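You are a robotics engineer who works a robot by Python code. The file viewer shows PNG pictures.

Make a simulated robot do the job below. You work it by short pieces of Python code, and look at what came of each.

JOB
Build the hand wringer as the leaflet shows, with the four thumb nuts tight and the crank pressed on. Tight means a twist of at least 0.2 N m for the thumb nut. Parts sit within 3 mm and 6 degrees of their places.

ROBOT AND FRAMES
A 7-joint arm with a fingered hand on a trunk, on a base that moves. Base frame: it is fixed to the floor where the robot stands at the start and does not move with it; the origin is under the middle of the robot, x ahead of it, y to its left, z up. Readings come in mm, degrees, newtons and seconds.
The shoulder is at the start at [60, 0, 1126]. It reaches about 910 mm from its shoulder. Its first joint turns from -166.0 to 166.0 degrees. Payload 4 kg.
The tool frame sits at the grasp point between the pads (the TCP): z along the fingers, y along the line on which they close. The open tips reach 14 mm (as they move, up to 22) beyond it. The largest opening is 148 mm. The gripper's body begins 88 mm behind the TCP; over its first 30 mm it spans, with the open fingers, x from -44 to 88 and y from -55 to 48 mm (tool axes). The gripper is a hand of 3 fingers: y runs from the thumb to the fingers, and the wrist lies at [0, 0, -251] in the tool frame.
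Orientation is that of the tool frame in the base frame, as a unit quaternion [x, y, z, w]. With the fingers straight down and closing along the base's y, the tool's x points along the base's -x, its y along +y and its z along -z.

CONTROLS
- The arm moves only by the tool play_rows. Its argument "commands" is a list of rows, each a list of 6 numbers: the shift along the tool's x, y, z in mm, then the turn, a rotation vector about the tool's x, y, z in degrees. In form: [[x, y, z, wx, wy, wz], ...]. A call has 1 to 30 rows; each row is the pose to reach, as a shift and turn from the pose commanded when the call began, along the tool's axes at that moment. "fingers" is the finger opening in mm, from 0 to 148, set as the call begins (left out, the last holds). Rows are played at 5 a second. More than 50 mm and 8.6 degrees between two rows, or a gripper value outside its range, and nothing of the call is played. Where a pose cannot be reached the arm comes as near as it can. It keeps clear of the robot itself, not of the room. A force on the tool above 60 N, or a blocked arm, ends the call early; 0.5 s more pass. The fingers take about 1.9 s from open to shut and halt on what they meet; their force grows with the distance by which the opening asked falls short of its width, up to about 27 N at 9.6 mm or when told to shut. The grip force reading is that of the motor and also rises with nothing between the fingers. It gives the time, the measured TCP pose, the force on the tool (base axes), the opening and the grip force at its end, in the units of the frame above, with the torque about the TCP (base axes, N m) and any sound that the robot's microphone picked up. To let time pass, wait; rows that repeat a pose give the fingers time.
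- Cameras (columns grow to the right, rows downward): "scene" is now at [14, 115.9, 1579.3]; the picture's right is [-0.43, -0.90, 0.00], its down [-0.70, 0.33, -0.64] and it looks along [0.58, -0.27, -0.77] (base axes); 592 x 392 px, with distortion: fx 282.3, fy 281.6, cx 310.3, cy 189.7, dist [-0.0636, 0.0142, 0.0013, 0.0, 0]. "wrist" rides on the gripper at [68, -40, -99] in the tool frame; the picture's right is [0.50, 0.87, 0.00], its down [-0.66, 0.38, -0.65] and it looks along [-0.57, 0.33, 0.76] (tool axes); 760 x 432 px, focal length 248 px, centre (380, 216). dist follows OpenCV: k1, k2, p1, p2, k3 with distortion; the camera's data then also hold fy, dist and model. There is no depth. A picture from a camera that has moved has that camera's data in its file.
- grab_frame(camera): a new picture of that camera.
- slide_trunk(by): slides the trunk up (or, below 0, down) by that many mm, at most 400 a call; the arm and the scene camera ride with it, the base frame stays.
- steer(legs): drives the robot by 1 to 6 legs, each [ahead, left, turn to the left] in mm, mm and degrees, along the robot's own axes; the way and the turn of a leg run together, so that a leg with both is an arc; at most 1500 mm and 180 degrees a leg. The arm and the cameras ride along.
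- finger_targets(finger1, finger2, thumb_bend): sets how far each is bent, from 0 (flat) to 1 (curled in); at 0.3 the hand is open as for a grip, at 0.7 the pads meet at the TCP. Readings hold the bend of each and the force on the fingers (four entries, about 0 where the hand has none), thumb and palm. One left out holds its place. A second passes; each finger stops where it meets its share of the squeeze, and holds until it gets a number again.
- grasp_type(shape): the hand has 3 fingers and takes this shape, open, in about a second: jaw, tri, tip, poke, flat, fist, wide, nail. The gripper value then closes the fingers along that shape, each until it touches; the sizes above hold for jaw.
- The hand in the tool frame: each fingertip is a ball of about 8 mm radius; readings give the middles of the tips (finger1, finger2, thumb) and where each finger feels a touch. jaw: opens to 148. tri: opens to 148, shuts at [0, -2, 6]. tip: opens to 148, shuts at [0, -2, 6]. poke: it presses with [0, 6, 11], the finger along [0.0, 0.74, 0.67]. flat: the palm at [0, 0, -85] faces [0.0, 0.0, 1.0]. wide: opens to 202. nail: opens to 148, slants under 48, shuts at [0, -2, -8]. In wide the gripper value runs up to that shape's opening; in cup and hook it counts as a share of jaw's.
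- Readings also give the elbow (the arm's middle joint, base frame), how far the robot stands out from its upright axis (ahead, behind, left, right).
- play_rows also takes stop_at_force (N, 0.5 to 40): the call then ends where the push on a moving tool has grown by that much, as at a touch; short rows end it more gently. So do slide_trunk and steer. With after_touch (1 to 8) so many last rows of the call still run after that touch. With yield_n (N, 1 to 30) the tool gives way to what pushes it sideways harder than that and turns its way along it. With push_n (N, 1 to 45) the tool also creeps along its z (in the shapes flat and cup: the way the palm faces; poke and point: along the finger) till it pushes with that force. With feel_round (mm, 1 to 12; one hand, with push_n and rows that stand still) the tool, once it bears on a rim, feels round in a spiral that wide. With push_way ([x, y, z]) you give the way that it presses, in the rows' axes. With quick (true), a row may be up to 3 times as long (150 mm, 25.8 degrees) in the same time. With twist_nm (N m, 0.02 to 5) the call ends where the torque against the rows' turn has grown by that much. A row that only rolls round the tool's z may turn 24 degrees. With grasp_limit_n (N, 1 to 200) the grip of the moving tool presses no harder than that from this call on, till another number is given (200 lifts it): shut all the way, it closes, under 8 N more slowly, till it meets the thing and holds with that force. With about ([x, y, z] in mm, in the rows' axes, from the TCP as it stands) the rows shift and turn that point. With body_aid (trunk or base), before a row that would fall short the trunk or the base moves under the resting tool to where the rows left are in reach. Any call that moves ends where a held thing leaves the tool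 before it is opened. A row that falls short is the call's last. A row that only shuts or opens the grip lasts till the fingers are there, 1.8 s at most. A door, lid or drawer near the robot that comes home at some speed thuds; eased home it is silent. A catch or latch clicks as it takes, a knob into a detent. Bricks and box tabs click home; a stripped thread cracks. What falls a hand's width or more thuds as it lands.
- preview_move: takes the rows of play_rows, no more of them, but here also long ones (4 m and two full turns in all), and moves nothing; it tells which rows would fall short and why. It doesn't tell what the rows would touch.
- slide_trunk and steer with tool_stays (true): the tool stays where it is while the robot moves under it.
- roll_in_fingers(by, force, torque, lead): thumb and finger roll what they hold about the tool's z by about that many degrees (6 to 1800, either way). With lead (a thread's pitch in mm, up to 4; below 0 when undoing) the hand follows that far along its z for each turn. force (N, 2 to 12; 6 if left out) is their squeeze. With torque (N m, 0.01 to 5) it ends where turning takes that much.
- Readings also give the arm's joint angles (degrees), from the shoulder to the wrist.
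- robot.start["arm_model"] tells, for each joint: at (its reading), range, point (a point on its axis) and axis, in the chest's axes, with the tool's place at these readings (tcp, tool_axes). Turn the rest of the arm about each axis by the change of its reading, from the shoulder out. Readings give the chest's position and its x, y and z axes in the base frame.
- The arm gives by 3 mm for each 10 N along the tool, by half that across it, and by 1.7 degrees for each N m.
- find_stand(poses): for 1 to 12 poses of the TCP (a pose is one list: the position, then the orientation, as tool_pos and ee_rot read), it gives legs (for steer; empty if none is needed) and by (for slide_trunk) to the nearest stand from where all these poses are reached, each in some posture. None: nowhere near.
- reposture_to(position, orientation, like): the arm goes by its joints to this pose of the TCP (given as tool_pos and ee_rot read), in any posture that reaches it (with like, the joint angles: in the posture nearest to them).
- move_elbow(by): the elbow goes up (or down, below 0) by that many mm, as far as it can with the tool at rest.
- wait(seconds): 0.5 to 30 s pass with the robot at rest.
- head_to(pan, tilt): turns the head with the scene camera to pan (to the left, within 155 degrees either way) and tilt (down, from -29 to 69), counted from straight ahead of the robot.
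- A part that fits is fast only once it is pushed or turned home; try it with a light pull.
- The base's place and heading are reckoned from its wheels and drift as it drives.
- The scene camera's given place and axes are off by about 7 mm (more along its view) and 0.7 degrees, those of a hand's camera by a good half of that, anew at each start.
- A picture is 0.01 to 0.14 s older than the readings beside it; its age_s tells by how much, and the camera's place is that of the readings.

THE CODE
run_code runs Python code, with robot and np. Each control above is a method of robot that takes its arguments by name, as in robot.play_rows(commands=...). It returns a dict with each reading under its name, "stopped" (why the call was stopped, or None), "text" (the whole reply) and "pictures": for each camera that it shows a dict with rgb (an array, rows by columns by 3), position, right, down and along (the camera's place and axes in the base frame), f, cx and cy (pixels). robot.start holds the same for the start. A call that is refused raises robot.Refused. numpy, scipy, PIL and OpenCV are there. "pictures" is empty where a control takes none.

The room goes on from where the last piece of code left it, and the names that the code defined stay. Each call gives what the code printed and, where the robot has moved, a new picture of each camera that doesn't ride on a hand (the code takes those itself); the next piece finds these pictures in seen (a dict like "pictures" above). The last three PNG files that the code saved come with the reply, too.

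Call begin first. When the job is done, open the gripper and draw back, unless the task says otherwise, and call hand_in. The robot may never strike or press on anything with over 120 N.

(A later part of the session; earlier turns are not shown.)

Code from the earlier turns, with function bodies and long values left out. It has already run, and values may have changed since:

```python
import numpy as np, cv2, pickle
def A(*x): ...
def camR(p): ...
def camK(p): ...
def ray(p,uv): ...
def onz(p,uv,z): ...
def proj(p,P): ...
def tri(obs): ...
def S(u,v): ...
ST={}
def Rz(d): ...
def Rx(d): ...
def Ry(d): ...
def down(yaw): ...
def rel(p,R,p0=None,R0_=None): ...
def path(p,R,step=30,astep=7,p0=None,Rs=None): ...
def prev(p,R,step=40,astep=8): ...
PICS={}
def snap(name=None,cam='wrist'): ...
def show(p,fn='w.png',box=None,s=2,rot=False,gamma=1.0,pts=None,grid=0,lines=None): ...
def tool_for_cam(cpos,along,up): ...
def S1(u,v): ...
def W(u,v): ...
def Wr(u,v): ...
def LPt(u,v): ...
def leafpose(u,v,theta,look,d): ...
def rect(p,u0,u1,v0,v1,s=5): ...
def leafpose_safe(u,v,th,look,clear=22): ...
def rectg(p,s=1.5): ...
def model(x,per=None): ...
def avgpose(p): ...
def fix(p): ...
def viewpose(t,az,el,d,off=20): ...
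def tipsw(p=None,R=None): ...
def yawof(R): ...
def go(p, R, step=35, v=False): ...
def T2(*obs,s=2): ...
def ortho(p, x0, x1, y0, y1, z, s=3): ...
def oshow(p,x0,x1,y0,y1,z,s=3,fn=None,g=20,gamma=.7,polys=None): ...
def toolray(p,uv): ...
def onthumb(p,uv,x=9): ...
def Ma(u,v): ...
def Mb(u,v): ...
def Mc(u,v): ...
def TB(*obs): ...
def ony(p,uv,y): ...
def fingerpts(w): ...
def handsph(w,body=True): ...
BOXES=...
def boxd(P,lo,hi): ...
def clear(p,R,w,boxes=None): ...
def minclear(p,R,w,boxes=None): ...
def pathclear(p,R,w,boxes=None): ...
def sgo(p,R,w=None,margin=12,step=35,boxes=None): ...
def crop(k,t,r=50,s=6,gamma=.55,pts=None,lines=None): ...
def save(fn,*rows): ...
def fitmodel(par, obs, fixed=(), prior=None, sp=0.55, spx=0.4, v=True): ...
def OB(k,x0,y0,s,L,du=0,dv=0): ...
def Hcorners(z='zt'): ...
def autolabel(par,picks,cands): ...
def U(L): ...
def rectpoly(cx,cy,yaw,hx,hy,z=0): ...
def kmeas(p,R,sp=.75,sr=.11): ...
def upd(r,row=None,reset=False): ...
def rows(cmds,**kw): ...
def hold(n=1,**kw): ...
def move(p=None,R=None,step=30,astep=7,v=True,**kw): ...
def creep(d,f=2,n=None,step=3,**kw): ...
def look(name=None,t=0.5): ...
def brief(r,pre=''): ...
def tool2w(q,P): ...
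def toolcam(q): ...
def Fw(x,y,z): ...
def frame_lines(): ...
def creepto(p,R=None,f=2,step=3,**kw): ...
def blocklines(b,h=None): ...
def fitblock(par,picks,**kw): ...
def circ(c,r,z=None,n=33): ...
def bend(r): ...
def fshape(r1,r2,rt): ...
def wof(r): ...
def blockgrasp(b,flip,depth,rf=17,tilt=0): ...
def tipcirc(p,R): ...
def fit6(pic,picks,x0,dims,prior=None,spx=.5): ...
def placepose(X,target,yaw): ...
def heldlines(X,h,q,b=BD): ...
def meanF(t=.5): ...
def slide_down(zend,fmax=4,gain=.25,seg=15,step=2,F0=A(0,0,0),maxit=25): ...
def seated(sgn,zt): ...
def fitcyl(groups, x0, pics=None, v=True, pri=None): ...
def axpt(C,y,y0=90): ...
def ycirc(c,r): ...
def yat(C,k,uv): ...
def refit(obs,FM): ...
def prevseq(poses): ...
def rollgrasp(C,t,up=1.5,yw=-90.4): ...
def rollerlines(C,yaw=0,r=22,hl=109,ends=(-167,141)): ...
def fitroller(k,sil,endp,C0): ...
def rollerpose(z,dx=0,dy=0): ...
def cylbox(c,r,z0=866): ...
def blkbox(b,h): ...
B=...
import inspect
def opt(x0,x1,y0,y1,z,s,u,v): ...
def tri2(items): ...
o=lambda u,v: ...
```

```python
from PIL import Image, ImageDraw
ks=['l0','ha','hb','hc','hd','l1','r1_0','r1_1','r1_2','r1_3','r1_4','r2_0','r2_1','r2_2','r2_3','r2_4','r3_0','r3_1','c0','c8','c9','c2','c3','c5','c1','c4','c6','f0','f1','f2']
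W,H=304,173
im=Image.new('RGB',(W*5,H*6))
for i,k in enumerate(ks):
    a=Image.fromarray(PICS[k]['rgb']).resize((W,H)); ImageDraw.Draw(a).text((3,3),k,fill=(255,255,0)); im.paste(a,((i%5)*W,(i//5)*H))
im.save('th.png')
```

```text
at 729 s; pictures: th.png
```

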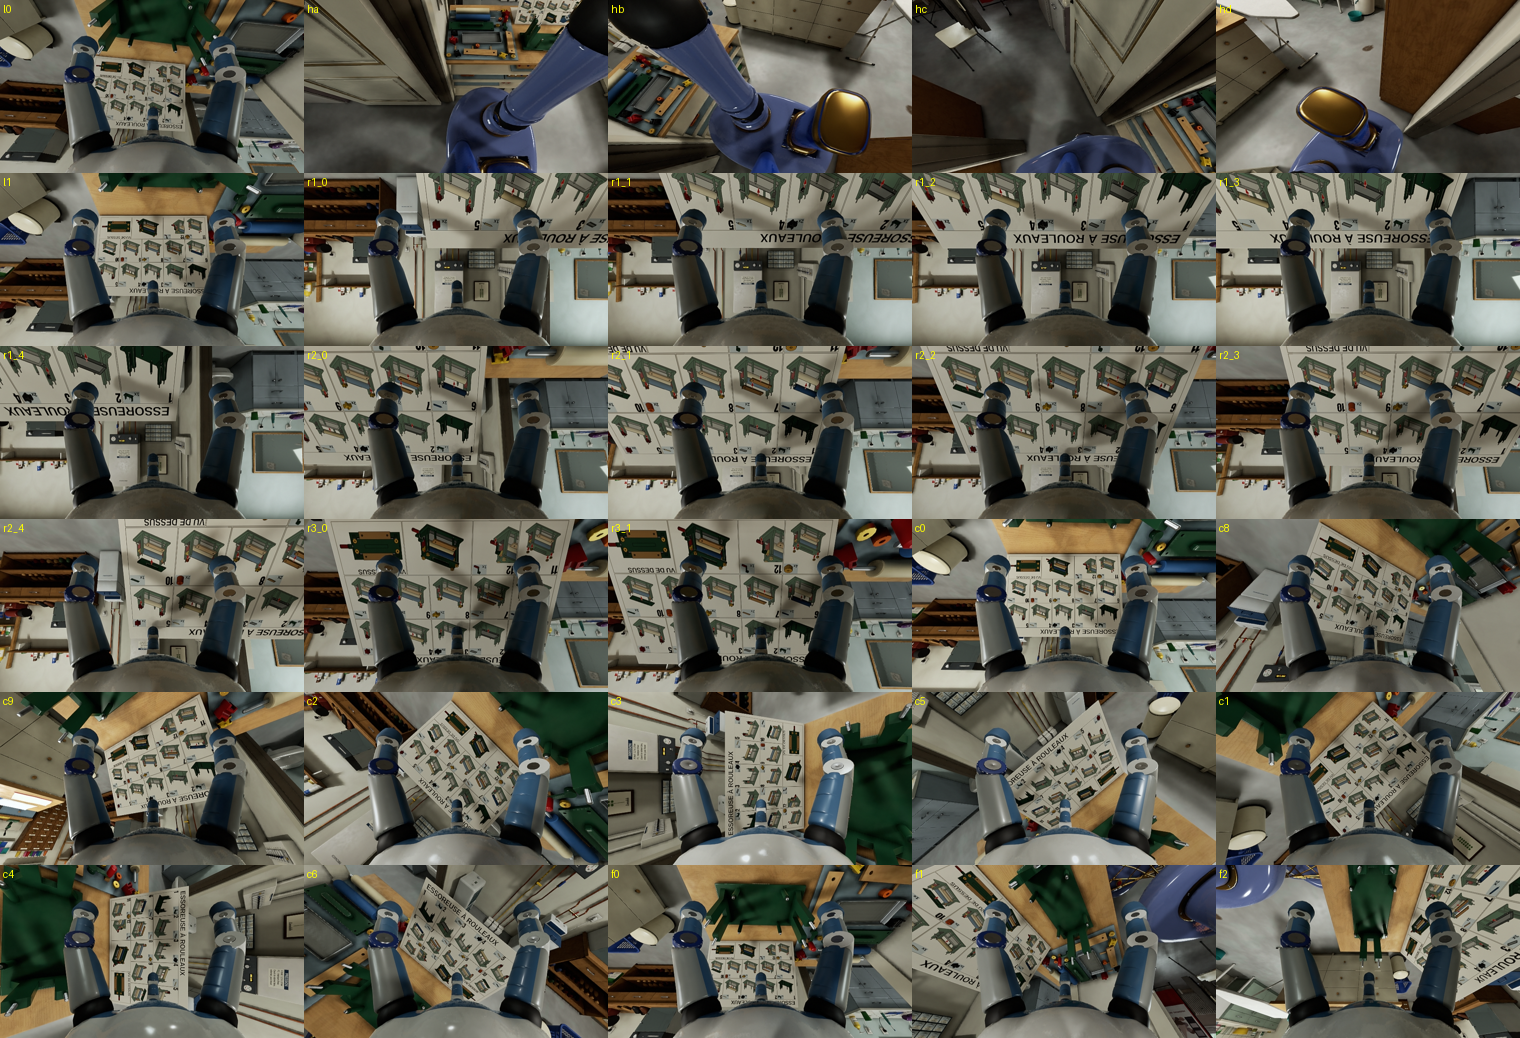

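```python
def rc(k,box,s,fn,g=0.6):
    a=PICS[k]['rgb'][::-1,::-1]
    a=(255*(a/255.)**g).astype(np.uint8)
    im=Image.fromarray(a).crop(box); im=im.resize((im.width*s,im.height*s),Image.LANCZOS); im.save(fn)
rc('r2_1',(200,240,560,432),4,'a.png')
rc('r3_1',(380,300,760,432),4,'b.png')
rc('r2_3',(200,240,560,432),4,'c.png')
```

```text
at 729 s; pictures: a.png, b.png, c.png
```

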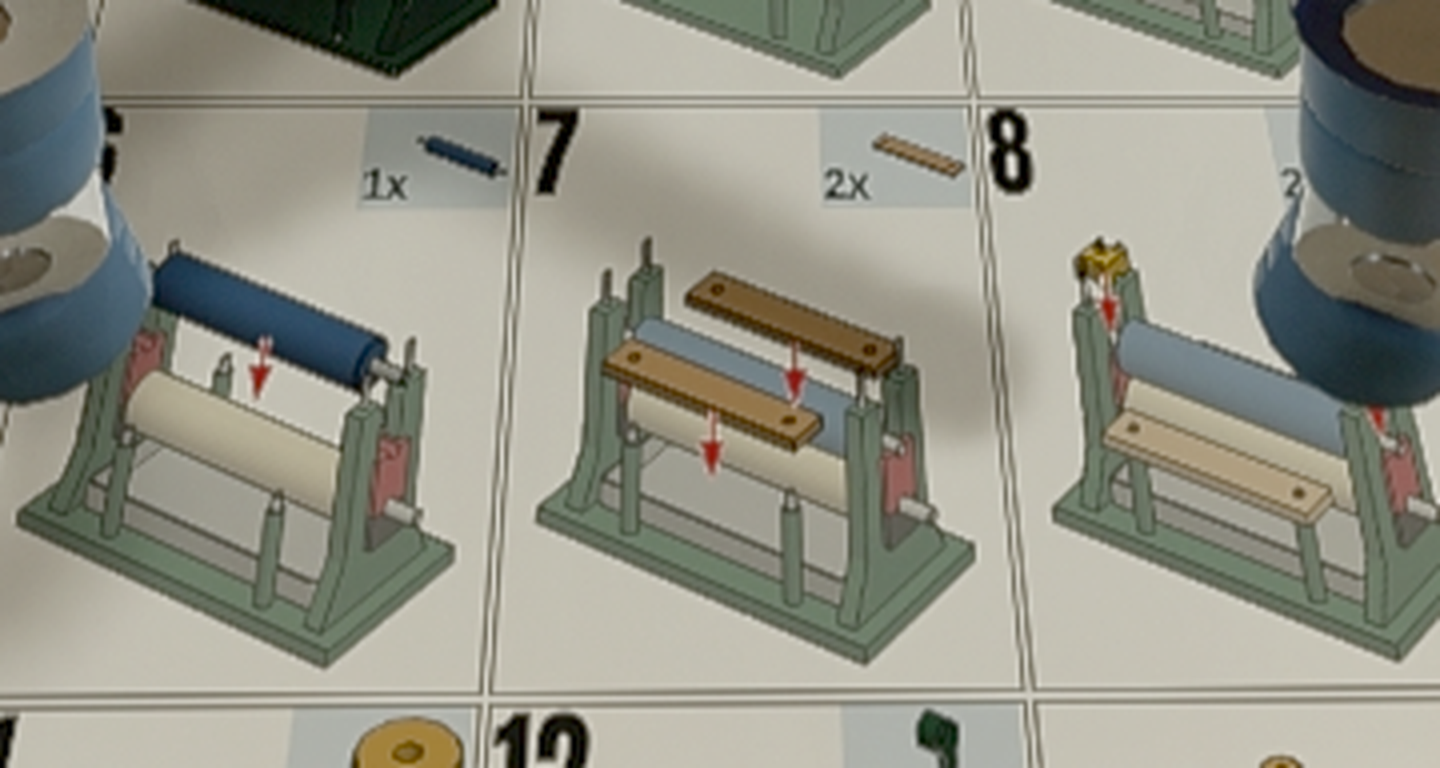

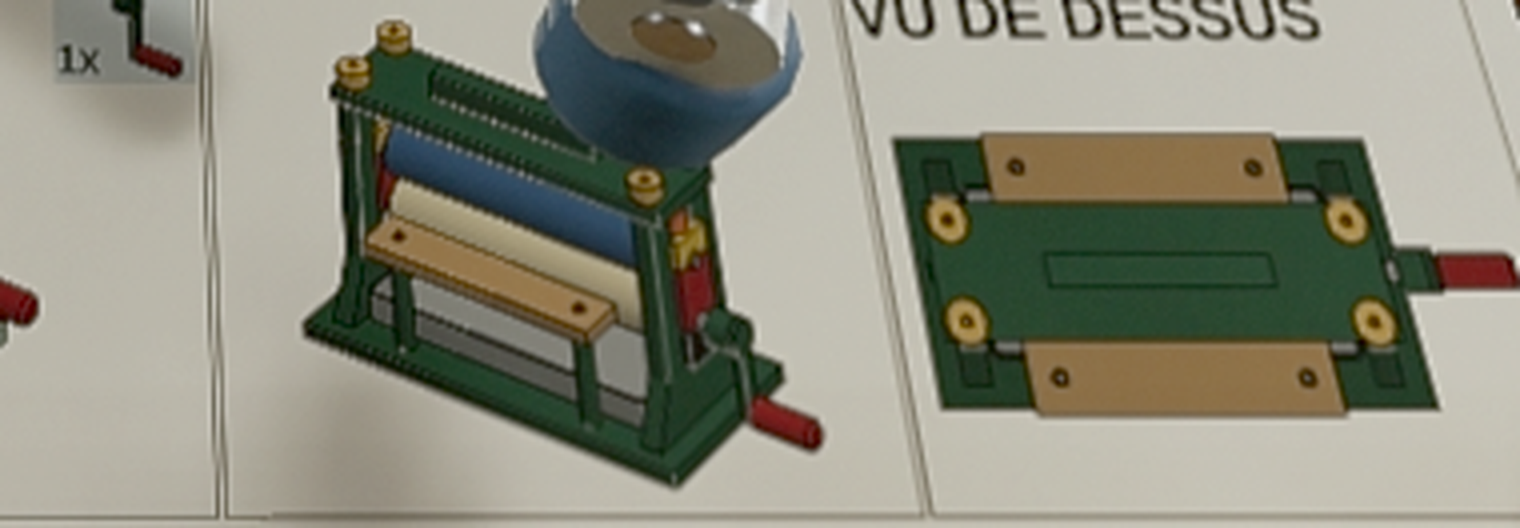

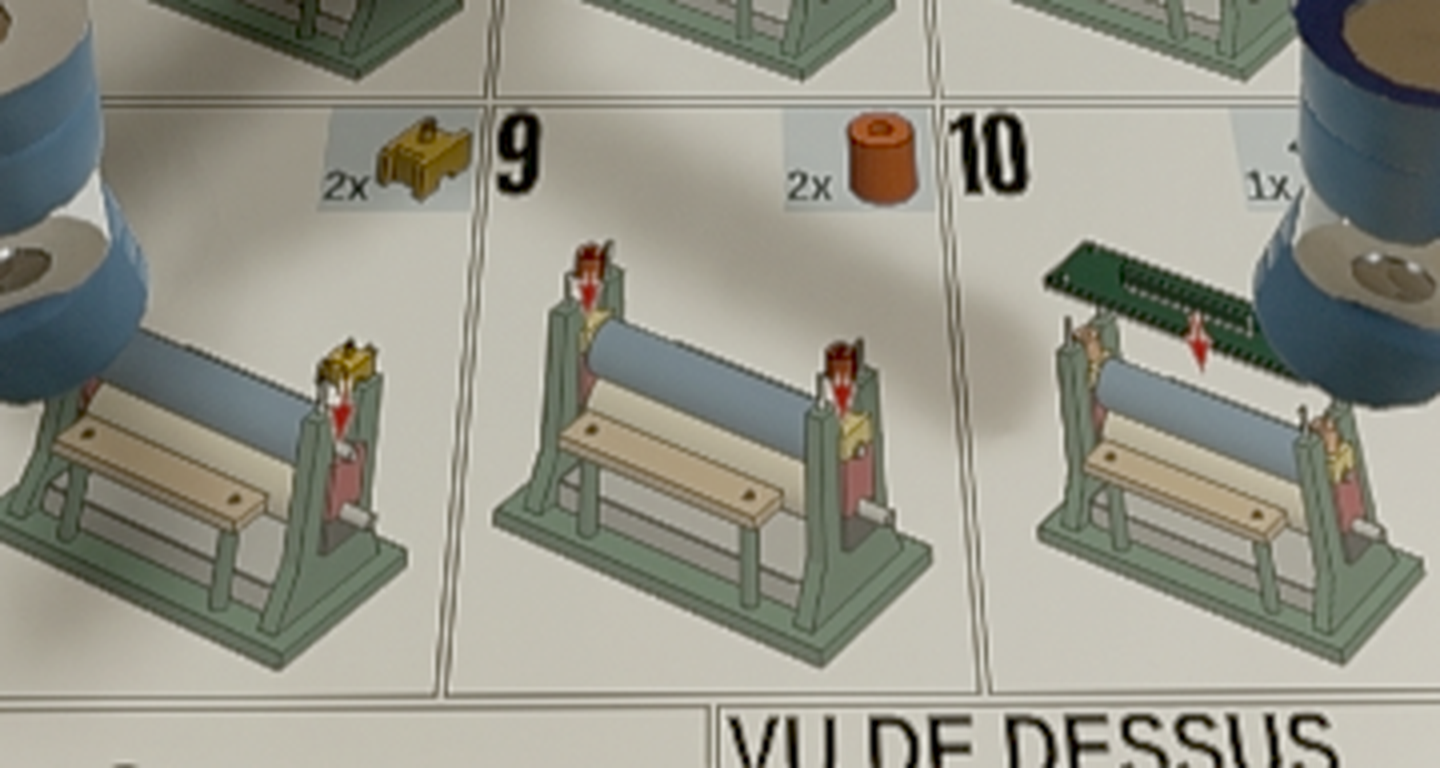

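```python
def unit(v): v=np.array(v,float); return v/np.linalg.norm(v)
def boardframe(fL,fR,nL,nR):
    c=(fL+fR+nL+nR)/4; el=unit(fL-fR+nL-nR); ew=(nL+nR-fL-fR); ew=unit(ew-el*(ew@el))
    n=np.cross(el,ew)
    if n[2]<0: n=-n
    return c,ew,n
cA,ewA,nA=boardframe(A(511.7,143.6,885.2),A(489.8,-41.6,884.3),A(472.7,148.6,877.4),A(450.6,-37.2,876.4))
def boardR(ew,n,lean=5):
    z=-n; y=ew; x=np.cross(y,z); Rb=np.column_stack([x,y,z])
    # lean: wrist (-z) goes toward thumb side (-y)  => z toward +y
    a=np.radians(lean); y2=np.cos(a)*y-np.sin(a)*z; z2=np.cos(a)*z+np.sin(a)*y
    return np.column_stack([x,y2,z2])
print(type(ST['R']), type(down(0)))
RA=boardR(ewA,nA); print(np.round(RA,3), cA)
print(B.keys())
print(np.round(ST['r']['joints'],1) if 'joints' in ST['r'] else ST['r'].keys())
```

```text
<class 'numpy.ndarray'> <class 'numpy.ndarray'>
[[-0.1 -1.   0.1]
 [-1.   0.1 -0. ]
 [-0.  -0.1 -1. ]] [481.2  53.3 880.8]
dict_keys(['wall', 'trimN', 'trimF', 'switch', 'table', 'leaflet', 'leafback', 'frameL', 'frameR', 'handle', 'nut3', 'or2', 'y2', 'blue'])
dict_keys(['stopped', 'text', 'clock', 'tool_pos', 'ee_rot', 'contact_force', 'wrist_torque', 'grip_width', 'grasp_force', 'shape', 'bend', 'finger forces', 'fingertips', 'joint angles', 'elbow', "joints allow a turn about the tool's z of", 'trunk travel left (down, up)', 'robot x, y, heading', 'stands out', 'chest position', 'chest axes', 'head pan, tilt', 'pictures'])
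at 729 s; pictures: none, as the robot has not moved
```

```python
def J(): 
    r=ST['r']; print('joints',np.round(r['joint angles'],0),'turn',r["joints allow a turn about the tool's z of"],'elbow',np.round(r['elbow']))
J()
for yw in [-140,-70,0,60]:
    sgo(A(520,10,1050),down(yw),148,boxes=B); brief(ST['r']) if False else None; J()
pA=cA-8*ewA
print(prevseq([(pA+A(0,0,100),RA),(pA,RA)]))
```

```text
joints [ 26.   2.  35. 118.  -2.  60. 130.] turn [40.0, -300.0] elbow [ 247.  -70. 1461.]
joints [ 23.   3.  38. 124.  -2.  54.  66.] turn [100.0, -240.0] elbow [ 248.  -68. 1459.]
joints [ 25.   3.  39. 124.  -2.  54.  -5.] turn [170.0, -170.0] elbow [ 246.  -68. 1460.]
joints [ 25.   3.  40. 124.  -2.  54. -74.] turn [240.0, -100.0] elbow [ 248.  -64. 1456.]
joints [  26.    3.   41.  124.   -3.   54. -134.] turn [300.0, -40.0] elbow [ 248.  -64. 1456.]
every row is in reach
at 739 s; pictures: scene
```

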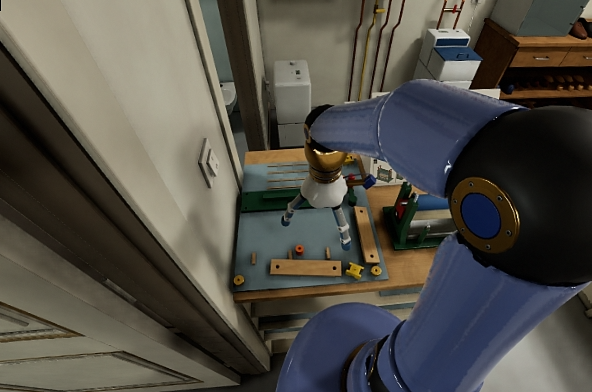

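```python
sgo(pA+A(0,0,70),RA,148,boxes=B); J()
fshape(72,72,28)
print(ST['r']['fingertips'], ST['r']['bend'])
print(np.round(tipsw(),1))
look('g0')
def boardlines(c,ew,n,L=186.8,W=40.1,T=10):
    el=np.cross(ew,n); out=[]
    top=[c+a*L/2*el+b*W/2*ew for a,b in [(1,1),(1,-1),(-1,-1),(-1,1),(1,1)]]
    out.append(np.array(top))
    for s in (1,-1):
        out.append(np.array([c+s*75*el+4.7*(np.cos(t)*el+np.sin(t)*ew) for t in np.linspace(0,2*np.pi,17)]))
    return out
show(PICS['g0'],'a.png',None,2,0.7,lines=boardlines(cA,ewA,nA))
```

```text
joints [  18.   12.   46.  138.  -24.   30. -126.] turn [320.0, -90.0] elbow [ 296.  -75. 1449.]
[[63.2, 36.6, 6.1], [-62.9, 35.8, 6.3], [-0.1, -43.5, 11.4]] [0.35, 0.35, 0.37]
[[446.3  -6.3 942.1]
 [462.3 118.8 942.7]
 [533.5  46.8 945.8]]
Traceback (most recent call last):
  File "code99", line 13, in <module>
    show(PICS['g0'],'a.png',None,2,0.7,lines=boardlines(cA,ewA,nA))
    ~~~~^^^^^^^^^^^^^^^^^^^^^^^^^^^^^^^^^^^^^^^^^^^^^^^^^^^^^^^^^^^
TypeError: show.<locals>.<lambda>() takes 2 positional arguments but 3 were given
at 742 s; pictures: scene
```

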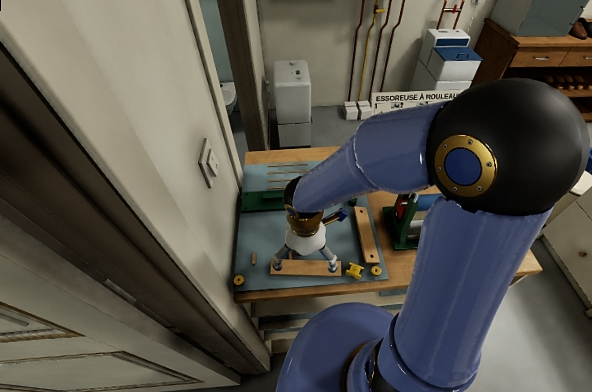

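```python
fl=frame_lines(); print(len(fl), fl[0])
print(bend(72),bend(28),bend(20))
r=robot.wait(seconds=0.5); upd(r); print(r['fingertips'], r['bend'], r['finger forces'])
```

```text
13 [array([ 628.9, -233.2, 1028.7]), array([ 629.1, -217.6, 1028.7]), array([ 606. , -217.2, 1028.7]), array([ 605.7, -232.8, 1028.7]), array([ 628.9, -233.2, 1028.7])]
0.35405405405405405 0.5918918918918918 0.6351351351351351
[[63.2, 36.6, 6.1], [-62.9, 35.8, 6.3], [-0.5, -27.0, 6.0]] [0.35, 0.35, 0.59] [0.0, 0.0, 0.0, 0.0, 0.0, 0.0]
at 743 s; pictures: scene
```

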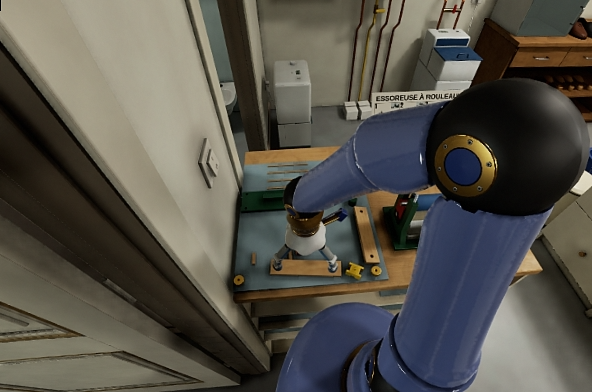

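```python
look('g0')
def show3(k,fn,lines=None,pts=None,box=None,s=2,gamma=0.7,col=(0,255,255)):
    p=PICS[k] if isinstance(k,str) else k
    a=(255*(p['rgb']/255.)**gamma).astype(np.uint8)
    im=Image.fromarray(a)
    if box is None: box=(0,0,im.width,im.height)
    im=im.crop(box); im=im.resize((int(im.width*s),int(im.height*s)),Image.LANCZOS); d=ImageDraw.Draw(im)
    def T(P):
        u=proj(p,np.array(P,float)); return ((u[0]-box[0]+0.5)*s-0.5,(u[1]-box[1]+0.5)*s-0.5)
    for L in lines or []:
        d.line([T(P) for P in L],fill=col,width=1)
    for P in (pts if pts is not None else []):
        x,y=T(P); d.line([(x-4,y),(x+4,y)],fill=(255,0,255)); d.line([(x,y-4),(x,y+4)],fill=(255,0,255))
    if fn: im.save(fn)
    return im
print(proj(PICS['g0'],cA))
show3('g0','a.png',boardlines(cA,ewA,nA),tipsw(),box=(150,0,700,432),s=2.5)
print(np.round(tipsw(),1))
```

```text
[400.3 151.1]
[[446.   -6.4 942. ]
 [462.1 118.7 942.6]
 [516.4  49.1 949.3]]
at 743 s; pictures: scene, a.png
```

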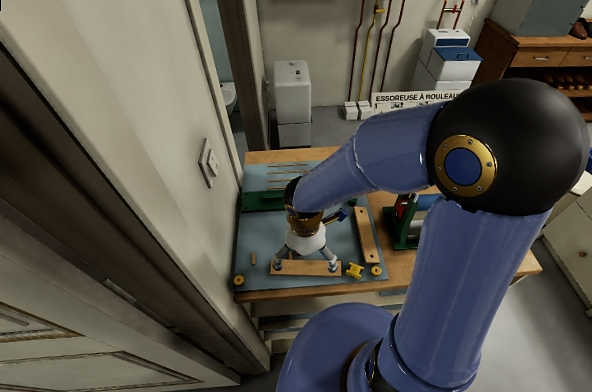

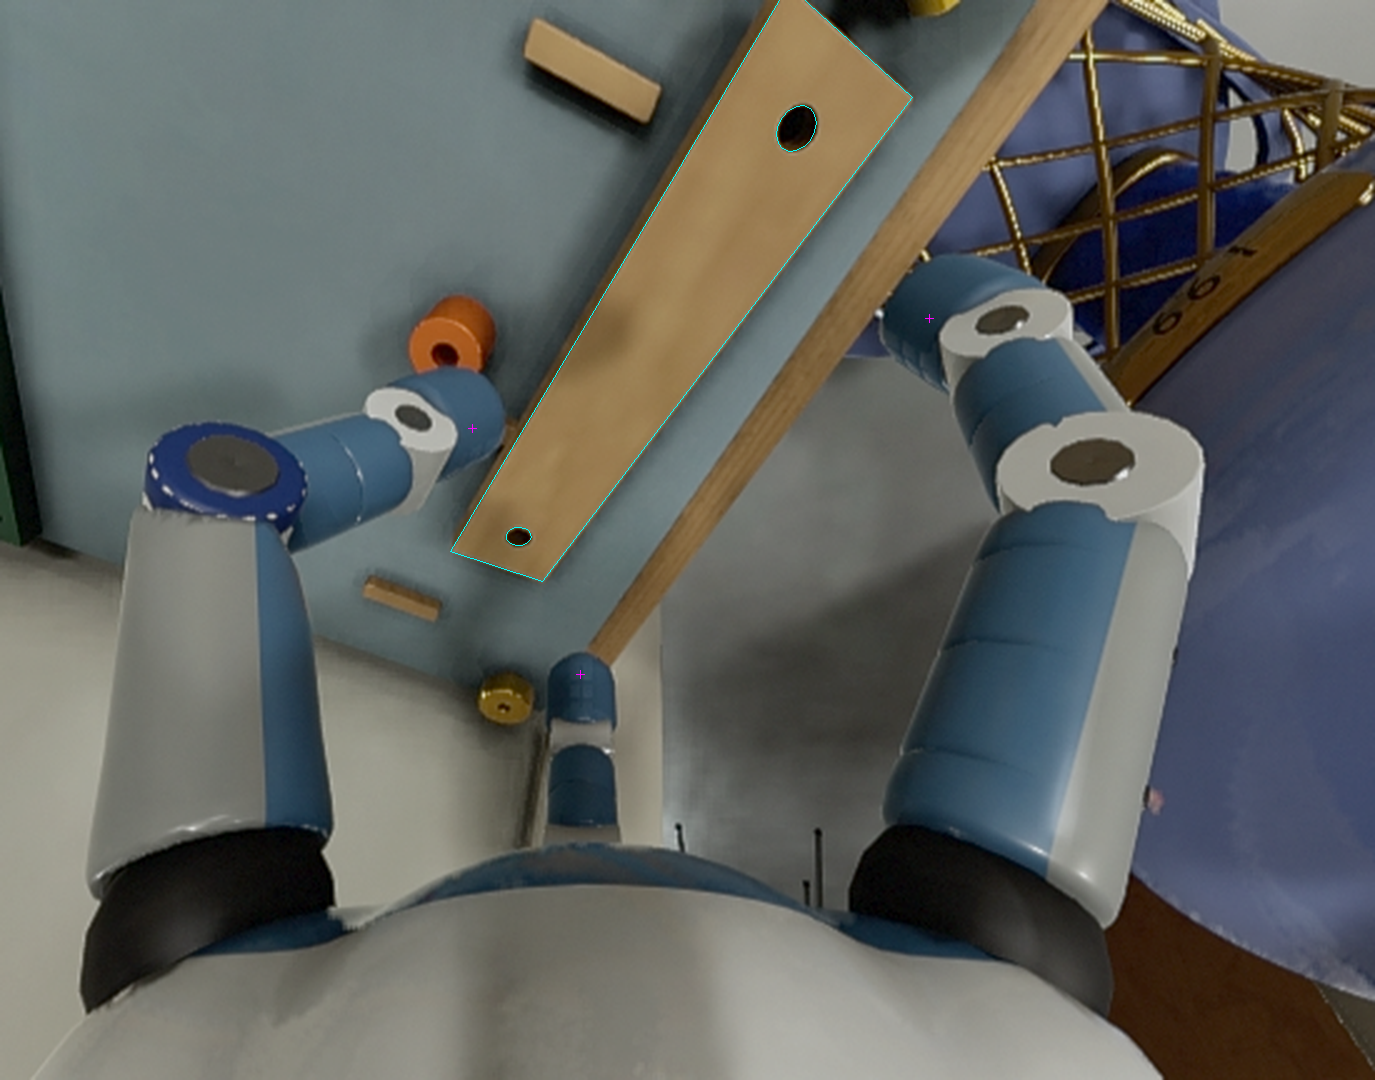

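```python
r=robot.play_rows(commands=[[0,0,0,0,0,0]],grasp_limit_n=22); upd(r)
print(r['fingertips'])
T=tipsw(); mid=(T[0]+T[1])/2
sh=A(451.7,56.9,0)-mid*A(1,1,0)
p1=ST['p']+sh+A(0,0,900-mid[2])
move(p1,RA,v=False); print(np.round(tipsw(),1))
T=tipsw(); mid=(T[0]+T[1])/2
p2=ST['p']+A(451.7,56.9,874.5)-mid
r=creepto(p2,RA,2.5,2); print(ST['r']['stopped'],np.round(tipsw(),1),ST['r']['finger forces'],ST['r']['contact_force'])
look('g1'); show3('g1','a.png',boardlines(cA,ewA,nA),tipsw(),box=(150,0,700,432),s=2.5)
```

```text
[[63.2, 36.6, 6.1], [-62.9, 35.8, 6.3], [-0.5, -27.0, 6.0]]
[[443.9  -5.4 899.3]
 [459.6 119.7 899.9]
 [514.2  50.3 906.8]]
stopped in row 13: the force on the tool changed by as much as was asked; the commanded pose now lies on the row's line, as far along as the tool got [[443.8  -4.4 876.3]
 [459.5 120.7 876.9]
 [514.1  51.3 883.8]] [3.2, 0.0, 0.0, 0.0, 0.0, 0.0] [1.0, 0.7, 2.6]
at 748 s; pictures: scene, a.png
```

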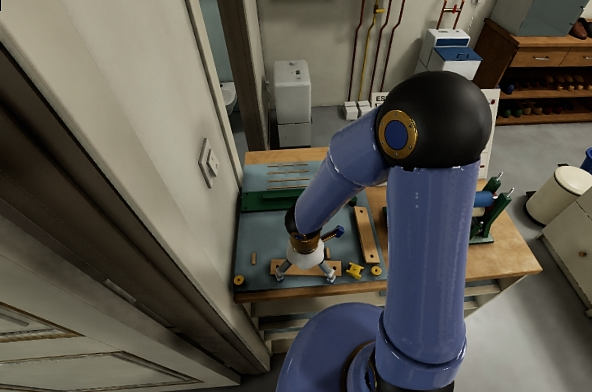

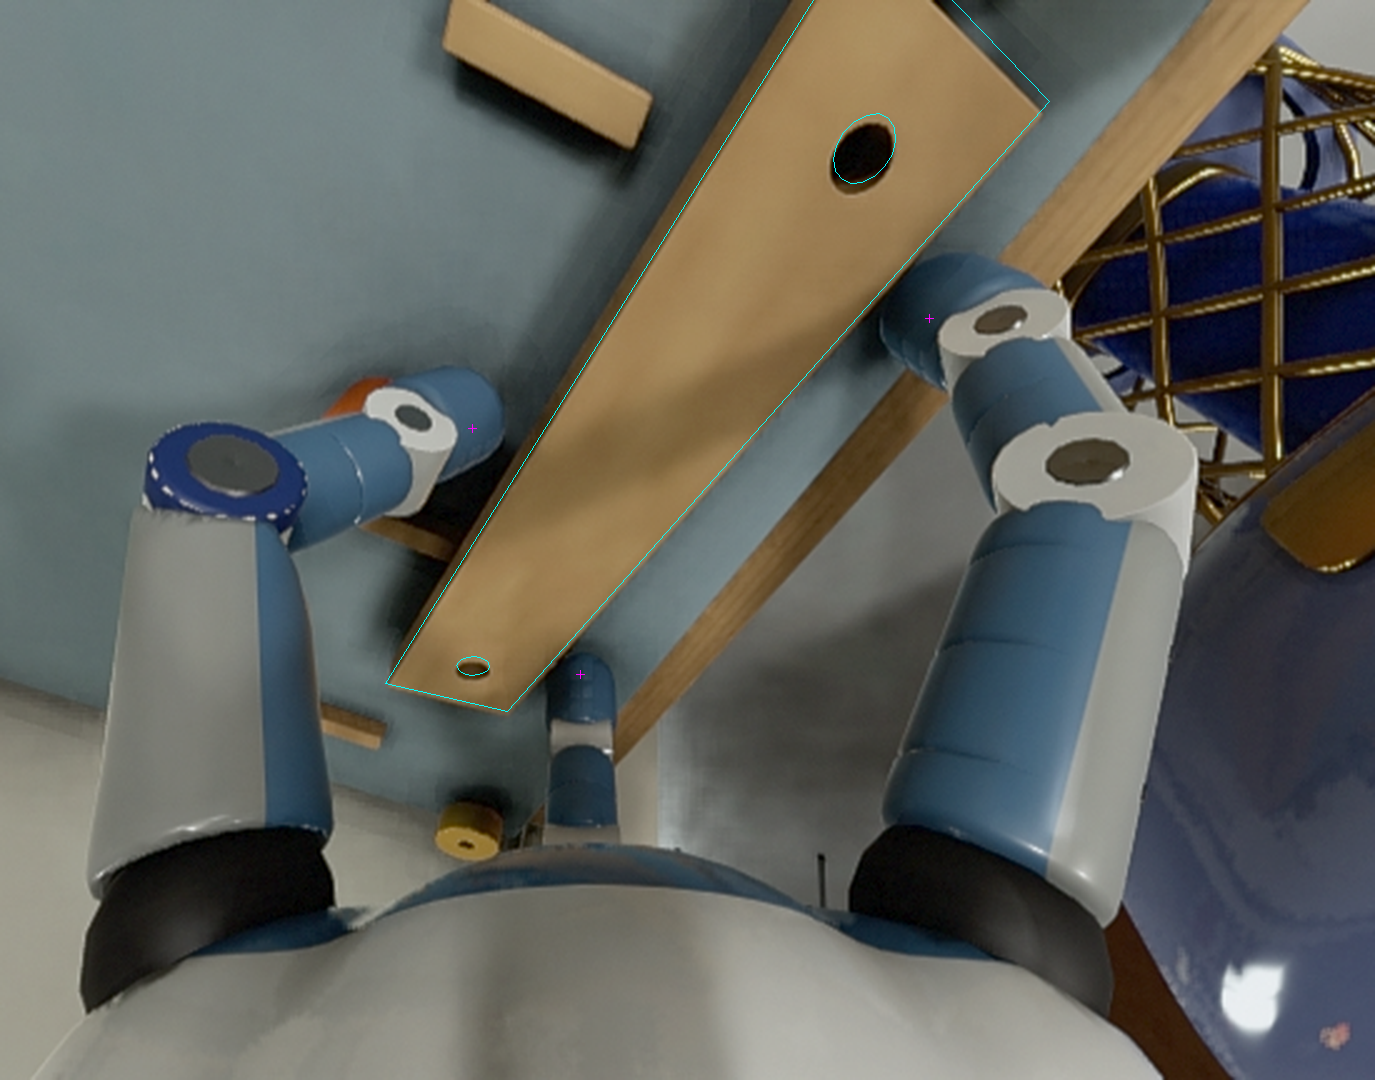

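```python
move(ST['p']+A(1.0,-0.1,0.6),RA,v=False); print(np.round(tipsw(),1),ST['r']['finger forces'])
r=robot.finger_targets(thumb_bend=bend(9)); upd(r); 
r=robot.wait(seconds=0.7); upd(r)
print(r['fingertips'],r['bend'],r['finger forces'],r['contact_force'])
print([l for l in r['text'].split('\n') if 'touch' in l.lower()])
look('g1')
r=creep([0,0,12],4,step=3); r=ST['r']; print(r['stopped'],r['fingertips'],r['finger forces'],r['contact_force'])
look('g2')
show3('g1','a.png',boardlines(cA,ewA,nA),None,box=(150,0,700,432),s=2)
show3('g2','b.png',None,None,box=(150,0,700,432),s=2)
```

```text
[[444.8  -4.4 877.2]
 [460.4 120.4 877.5]
 [515.1  51.1 884.3]] [0.1, 0.1, 0.0, 0.0, 0.0, 0.0]
[[65.0, 34.2, 7.7], [-62.8, 34.9, 5.9], [0.0, -8.7, 5.1]] [0.35, 0.35, 0.68] [6.2, 6.1, 0.0, 0.0, 17.5, 0.1] [-2.1, -0.2, 5.1]
['touch: [[64.4, 29.2, 7.7], [-62.8, 29.4, 7.3], [1.0, -9.3, 13.1]]']
stopped in row 4: the held thing left the tool; the commanded pose is now the measured one [[63.2, 36.6, 5.5], [-63.1, 36.5, 5.6], [-0.9, -8.9, 6.3]] [0.0, 0.1, 0.0, 0.0, 0.1, 0.0] [0.6, -0.6, 1.4]
at 753 s; pictures: scene, a.png, b.png
```

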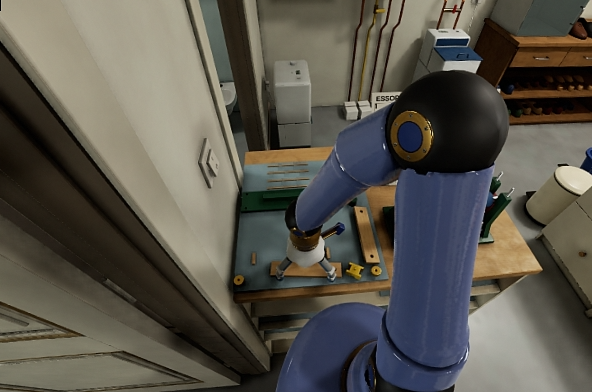

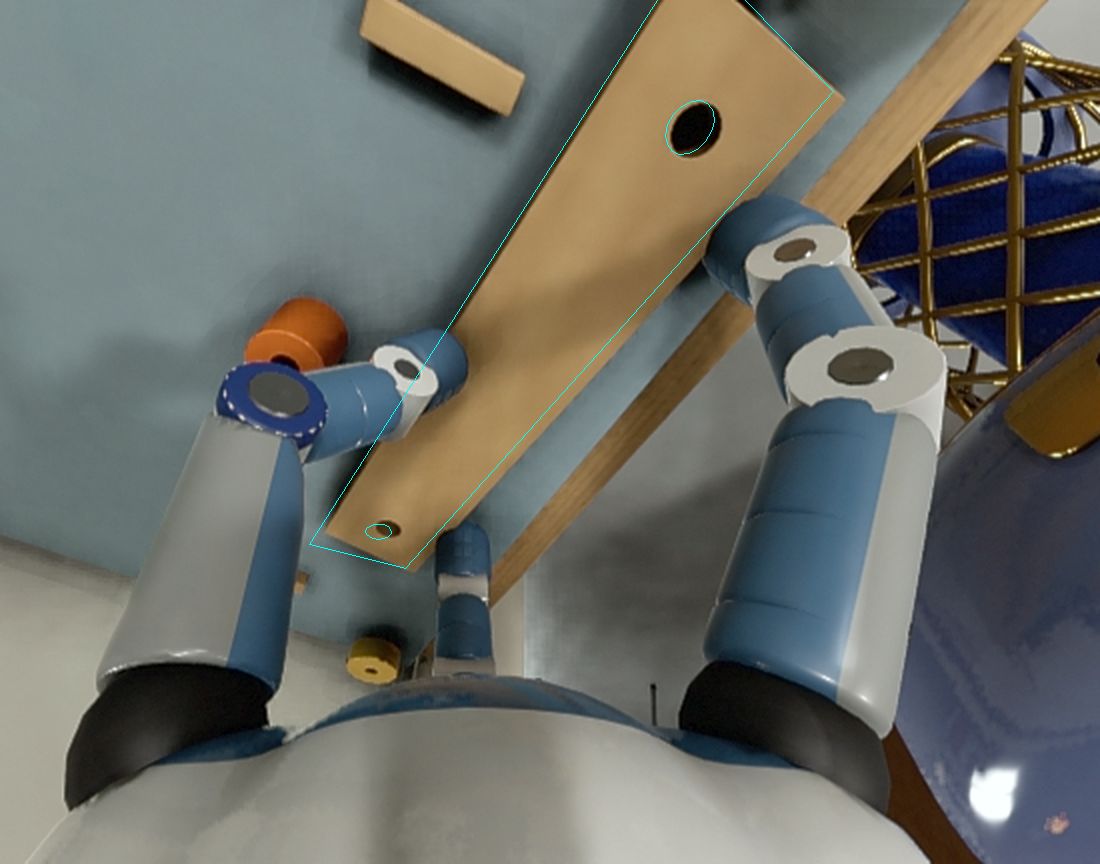

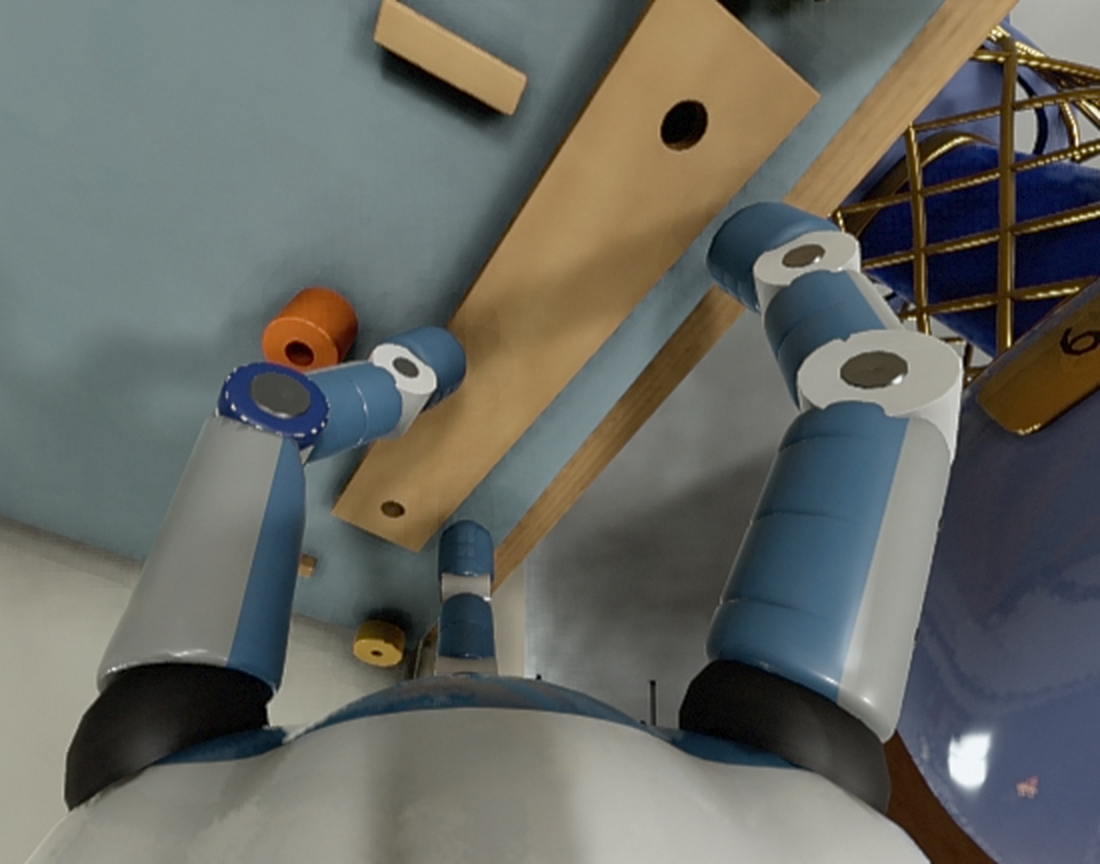

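```python
r=robot.finger_targets(thumb_bend=bend(30)); upd(r)
move(ST['p']+A(0,0,55),down(83.2),v=False); look('g3')
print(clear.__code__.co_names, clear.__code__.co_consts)
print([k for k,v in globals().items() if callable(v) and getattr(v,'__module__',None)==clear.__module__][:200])
oshow(PICS['g3'],440,550,-70,170,877,5,'a.png',g=10)
```

```text
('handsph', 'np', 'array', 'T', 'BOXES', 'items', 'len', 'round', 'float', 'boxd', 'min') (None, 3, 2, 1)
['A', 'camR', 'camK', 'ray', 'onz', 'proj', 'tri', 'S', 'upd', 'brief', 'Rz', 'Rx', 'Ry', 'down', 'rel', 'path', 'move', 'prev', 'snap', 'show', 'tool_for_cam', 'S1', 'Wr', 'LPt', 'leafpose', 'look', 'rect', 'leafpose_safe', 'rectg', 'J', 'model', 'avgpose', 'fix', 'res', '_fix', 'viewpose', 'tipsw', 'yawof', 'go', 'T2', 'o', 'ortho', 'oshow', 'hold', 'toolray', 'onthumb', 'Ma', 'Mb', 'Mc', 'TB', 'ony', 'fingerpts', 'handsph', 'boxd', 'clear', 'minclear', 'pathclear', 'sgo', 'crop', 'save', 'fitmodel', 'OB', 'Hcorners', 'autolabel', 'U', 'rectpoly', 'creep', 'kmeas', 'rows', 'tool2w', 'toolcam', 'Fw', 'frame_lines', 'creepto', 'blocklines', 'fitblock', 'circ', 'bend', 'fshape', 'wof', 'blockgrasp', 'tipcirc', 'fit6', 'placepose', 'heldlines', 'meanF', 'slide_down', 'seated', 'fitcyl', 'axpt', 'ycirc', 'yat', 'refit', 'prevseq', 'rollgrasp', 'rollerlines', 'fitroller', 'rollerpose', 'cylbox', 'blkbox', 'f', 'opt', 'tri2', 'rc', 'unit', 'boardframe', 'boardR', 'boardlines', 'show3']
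at 755 s; pictures: scene, a.png
```

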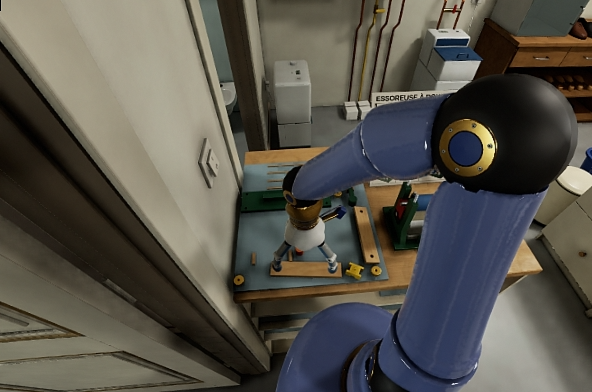

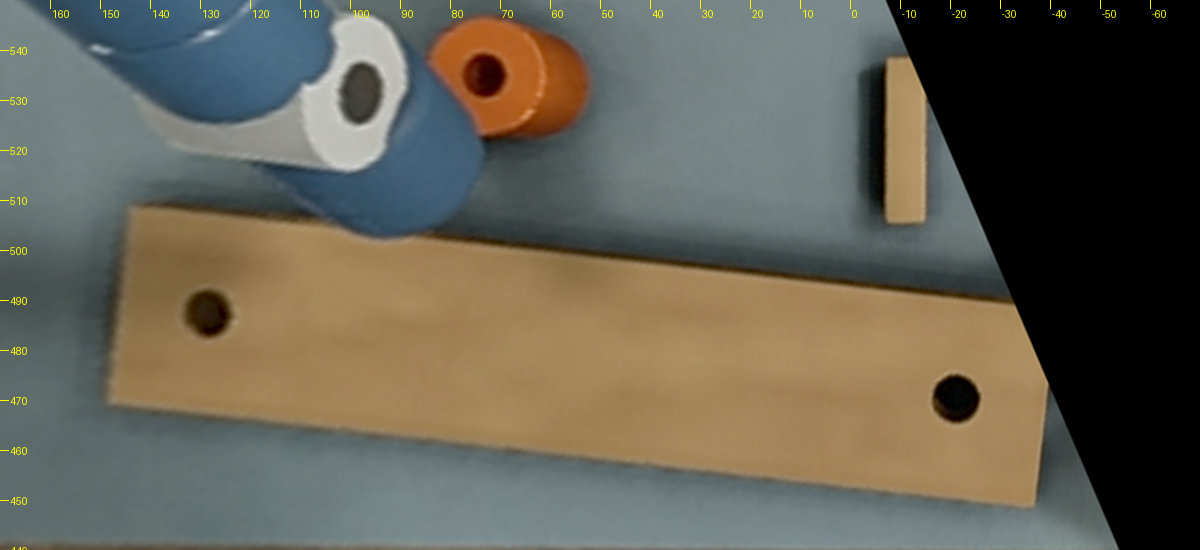

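```python
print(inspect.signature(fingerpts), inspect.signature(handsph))
np.set_printoptions(precision=2,suppress=True)
for w in [148,128,100,60,24,0]:
    print(w, fingerpts(w))
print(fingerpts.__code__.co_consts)
show3('g3','a.png',None,None,box=(150,0,700,432),s=2)
```

```text
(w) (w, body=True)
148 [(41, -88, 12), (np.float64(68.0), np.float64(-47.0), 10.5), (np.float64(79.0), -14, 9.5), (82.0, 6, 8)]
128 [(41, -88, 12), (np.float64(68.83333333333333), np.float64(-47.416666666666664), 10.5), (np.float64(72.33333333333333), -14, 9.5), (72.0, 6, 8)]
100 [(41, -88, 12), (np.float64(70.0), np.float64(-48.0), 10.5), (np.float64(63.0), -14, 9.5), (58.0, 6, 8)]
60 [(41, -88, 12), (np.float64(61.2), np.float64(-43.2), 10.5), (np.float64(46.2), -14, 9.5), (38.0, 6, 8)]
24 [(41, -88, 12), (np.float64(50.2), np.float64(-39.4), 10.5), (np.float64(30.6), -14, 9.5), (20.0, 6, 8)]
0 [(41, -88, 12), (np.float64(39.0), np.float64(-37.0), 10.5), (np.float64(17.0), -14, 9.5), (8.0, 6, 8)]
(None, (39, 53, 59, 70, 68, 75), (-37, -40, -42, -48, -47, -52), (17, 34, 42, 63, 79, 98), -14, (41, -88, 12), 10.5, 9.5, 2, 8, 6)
at 755 s; pictures: a.png
```

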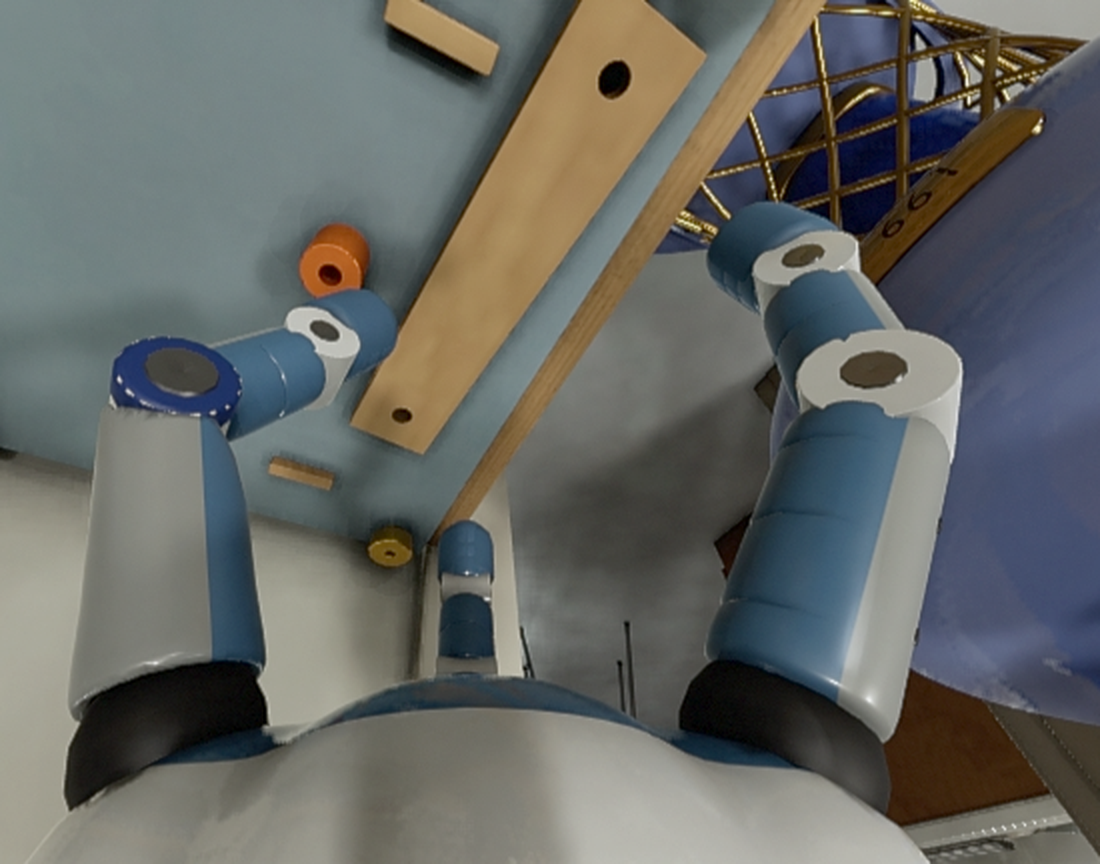

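```python
def fset(r1,r2,rt,t=0.5):
    r=robot.finger_targets(finger1=bend(r1),finger2=bend(r2),thumb_bend=bend(rt)); upd(r)
    r=robot.wait(seconds=t); upd(r); print('tips',r['fingertips'],'F',r['finger forces'],r['contact_force']); return r
def touches(r=None):
    r=r or ST['r']; print([l for l in r['text'].split('\n') if 'touch' in l.lower() or 'sound' in l.lower() or 'hear' in l.lower()])
fset(82,82,22)
RA=down(83.5); ewA=RA[:,1].copy(); nA=A(0,0,1); cA=A(478.85,53.55,877.5)
mid_t=cA+29.5*ewA+2*RA[:,0]
def gotomid(m,R,creepf=None):
    ft=np.array(ST['r']['fingertips']); q=(ft[0]+ft[1])/2
    p=m-R@q
    if creepf: creepto(p,R,creepf,2)
    else: move(p,R,v=False)
    print(ST['r']['stopped'],'\n',np.round(tipsw(),1),ST['r']['finger forces'],ST['r']['contact_force'])
gotomid(A(mid_t[0],mid_t[1],897),RA)
gotomid(A(mid_t[0],mid_t[1],874.5),RA,2.5)
look('g1'); show3('g1','a.png',boardlines(cA,ewA,nA),tipsw(),box=(150,0,700,432),s=2)
```

```text
tips [[71.2, 41.3, 5.0], [-70.9, 40.9, 6.3], [-0.4, -23.3, 6.3]] F [0.1, 0.1, 0.1, 0.0, 0.0, 0.0] [0.6, -0.1, 0.4]
None 
 [[441.5 -16.1 897.6]
 [458.  125.1 896.3]
 [513.8  47.8 896.3]] [0.0, 0.0, 0.1, 0.0, 0.0, 0.0] [0.4, 0.3, 0.2]
stopped in row 12: the force on the tool changed by as much as was asked; the commanded pose now lies on the row's line, as far along as the tool got 
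 [[442.4 -15.8 877.8]
 [458.9 125.4 876.8]
 [512.5  47.3 877.9]] [0.0, 0.0, 0.1, 0.0, 0.0, 0.0] [-0.1, -0.9, 0.6]
at 761 s; pictures: scene, a.png
```

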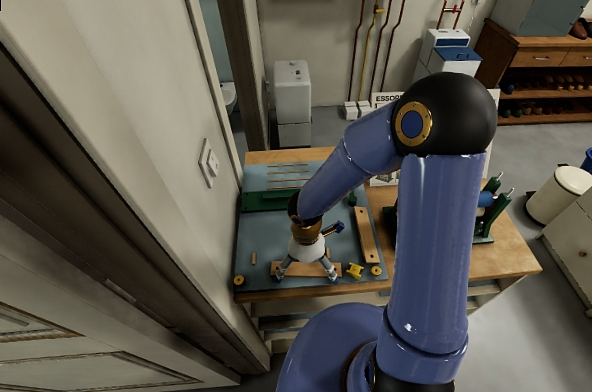

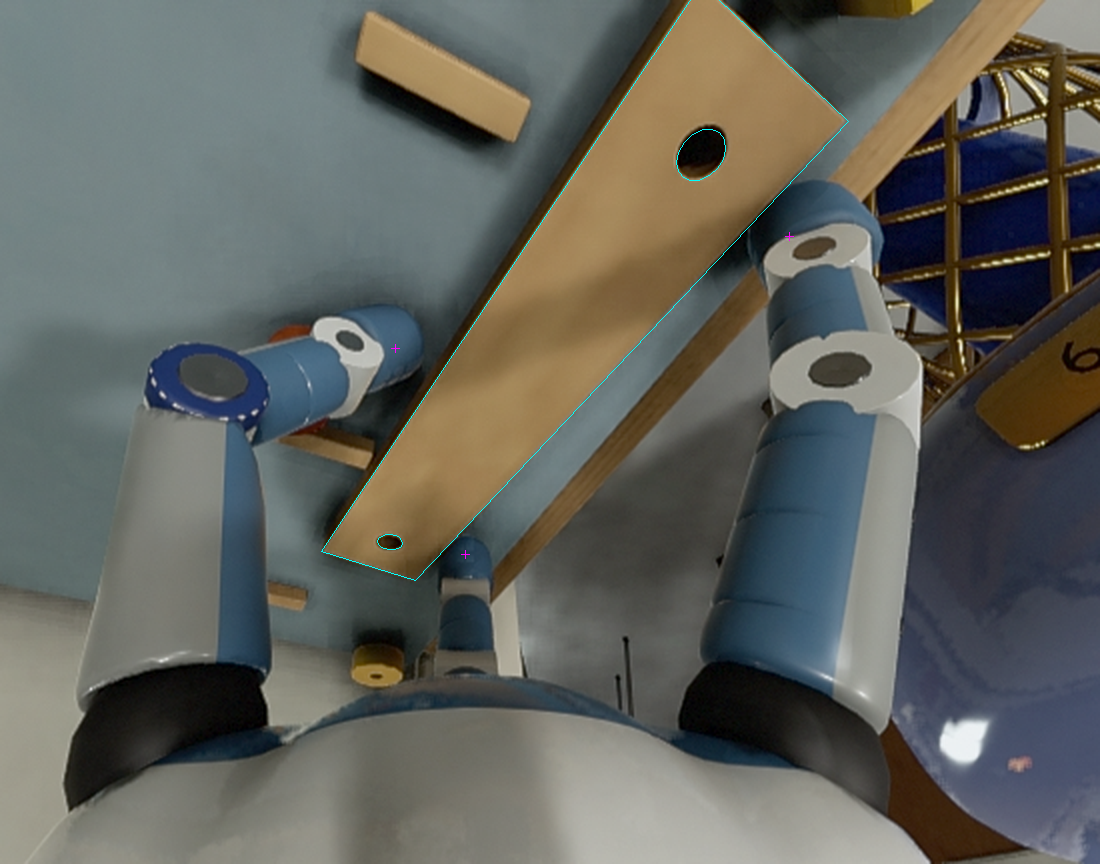

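```python
move(ST['p']+A(0,0,-1.0)-0.5*ewA,RA,v=False); r=robot.wait(seconds=0.5); upd(r); print(np.round(tipsw(),1),r['finger forces'],r['contact_force'])
r=robot.finger_targets(thumb_bend=bend(14)); upd(r); print(r['fingertips'],r['finger forces'],r['contact_force']); touches()
r=robot.finger_targets(thumb_bend=bend(7)); upd(r); print(r['fingertips'],r['finger forces'],r['contact_force']); touches()
look('g1'); show3('g1','a.png',boardlines(cA,ewA,nA),tipsw(),box=(150,0,700,432),s=2)
```

```text
[[442.6 -16.1 877.3]
 [459.1 125.1 876.1]
 [512.5  47.5 877.8]] [0.1, 0.0, 0.0, 0.0, 1.0, 0.0] [-0.3, -0.1, 0.7]
[[70.8, 42.6, 6.1], [-70.9, 40.9, 6.3], [-0.2, -12.6, 6.0]] [0.3, 0.3, 0.0, 0.0, 5.3, 0.0] [1.9, -0.8, 5.3]
['touch: [-, [-71.3, 33.4, 5.3], [-0.2, -12.8, 14.0]]']
[[72.6, 38.5, 4.6], [-70.9, 40.9, 6.3], [0.1, -11.9, 7.2]] [4.0, 4.4, 0.0, 0.0, 14.5, 0.1] [-1.8, 1.3, 6.0]
['touch: [[71.5, 32.7, 5.1], [-70.6, 35.0, 6.1], [-0.5, -8.6, 10.7]]']
at 765 s; pictures: scene, a.png
```

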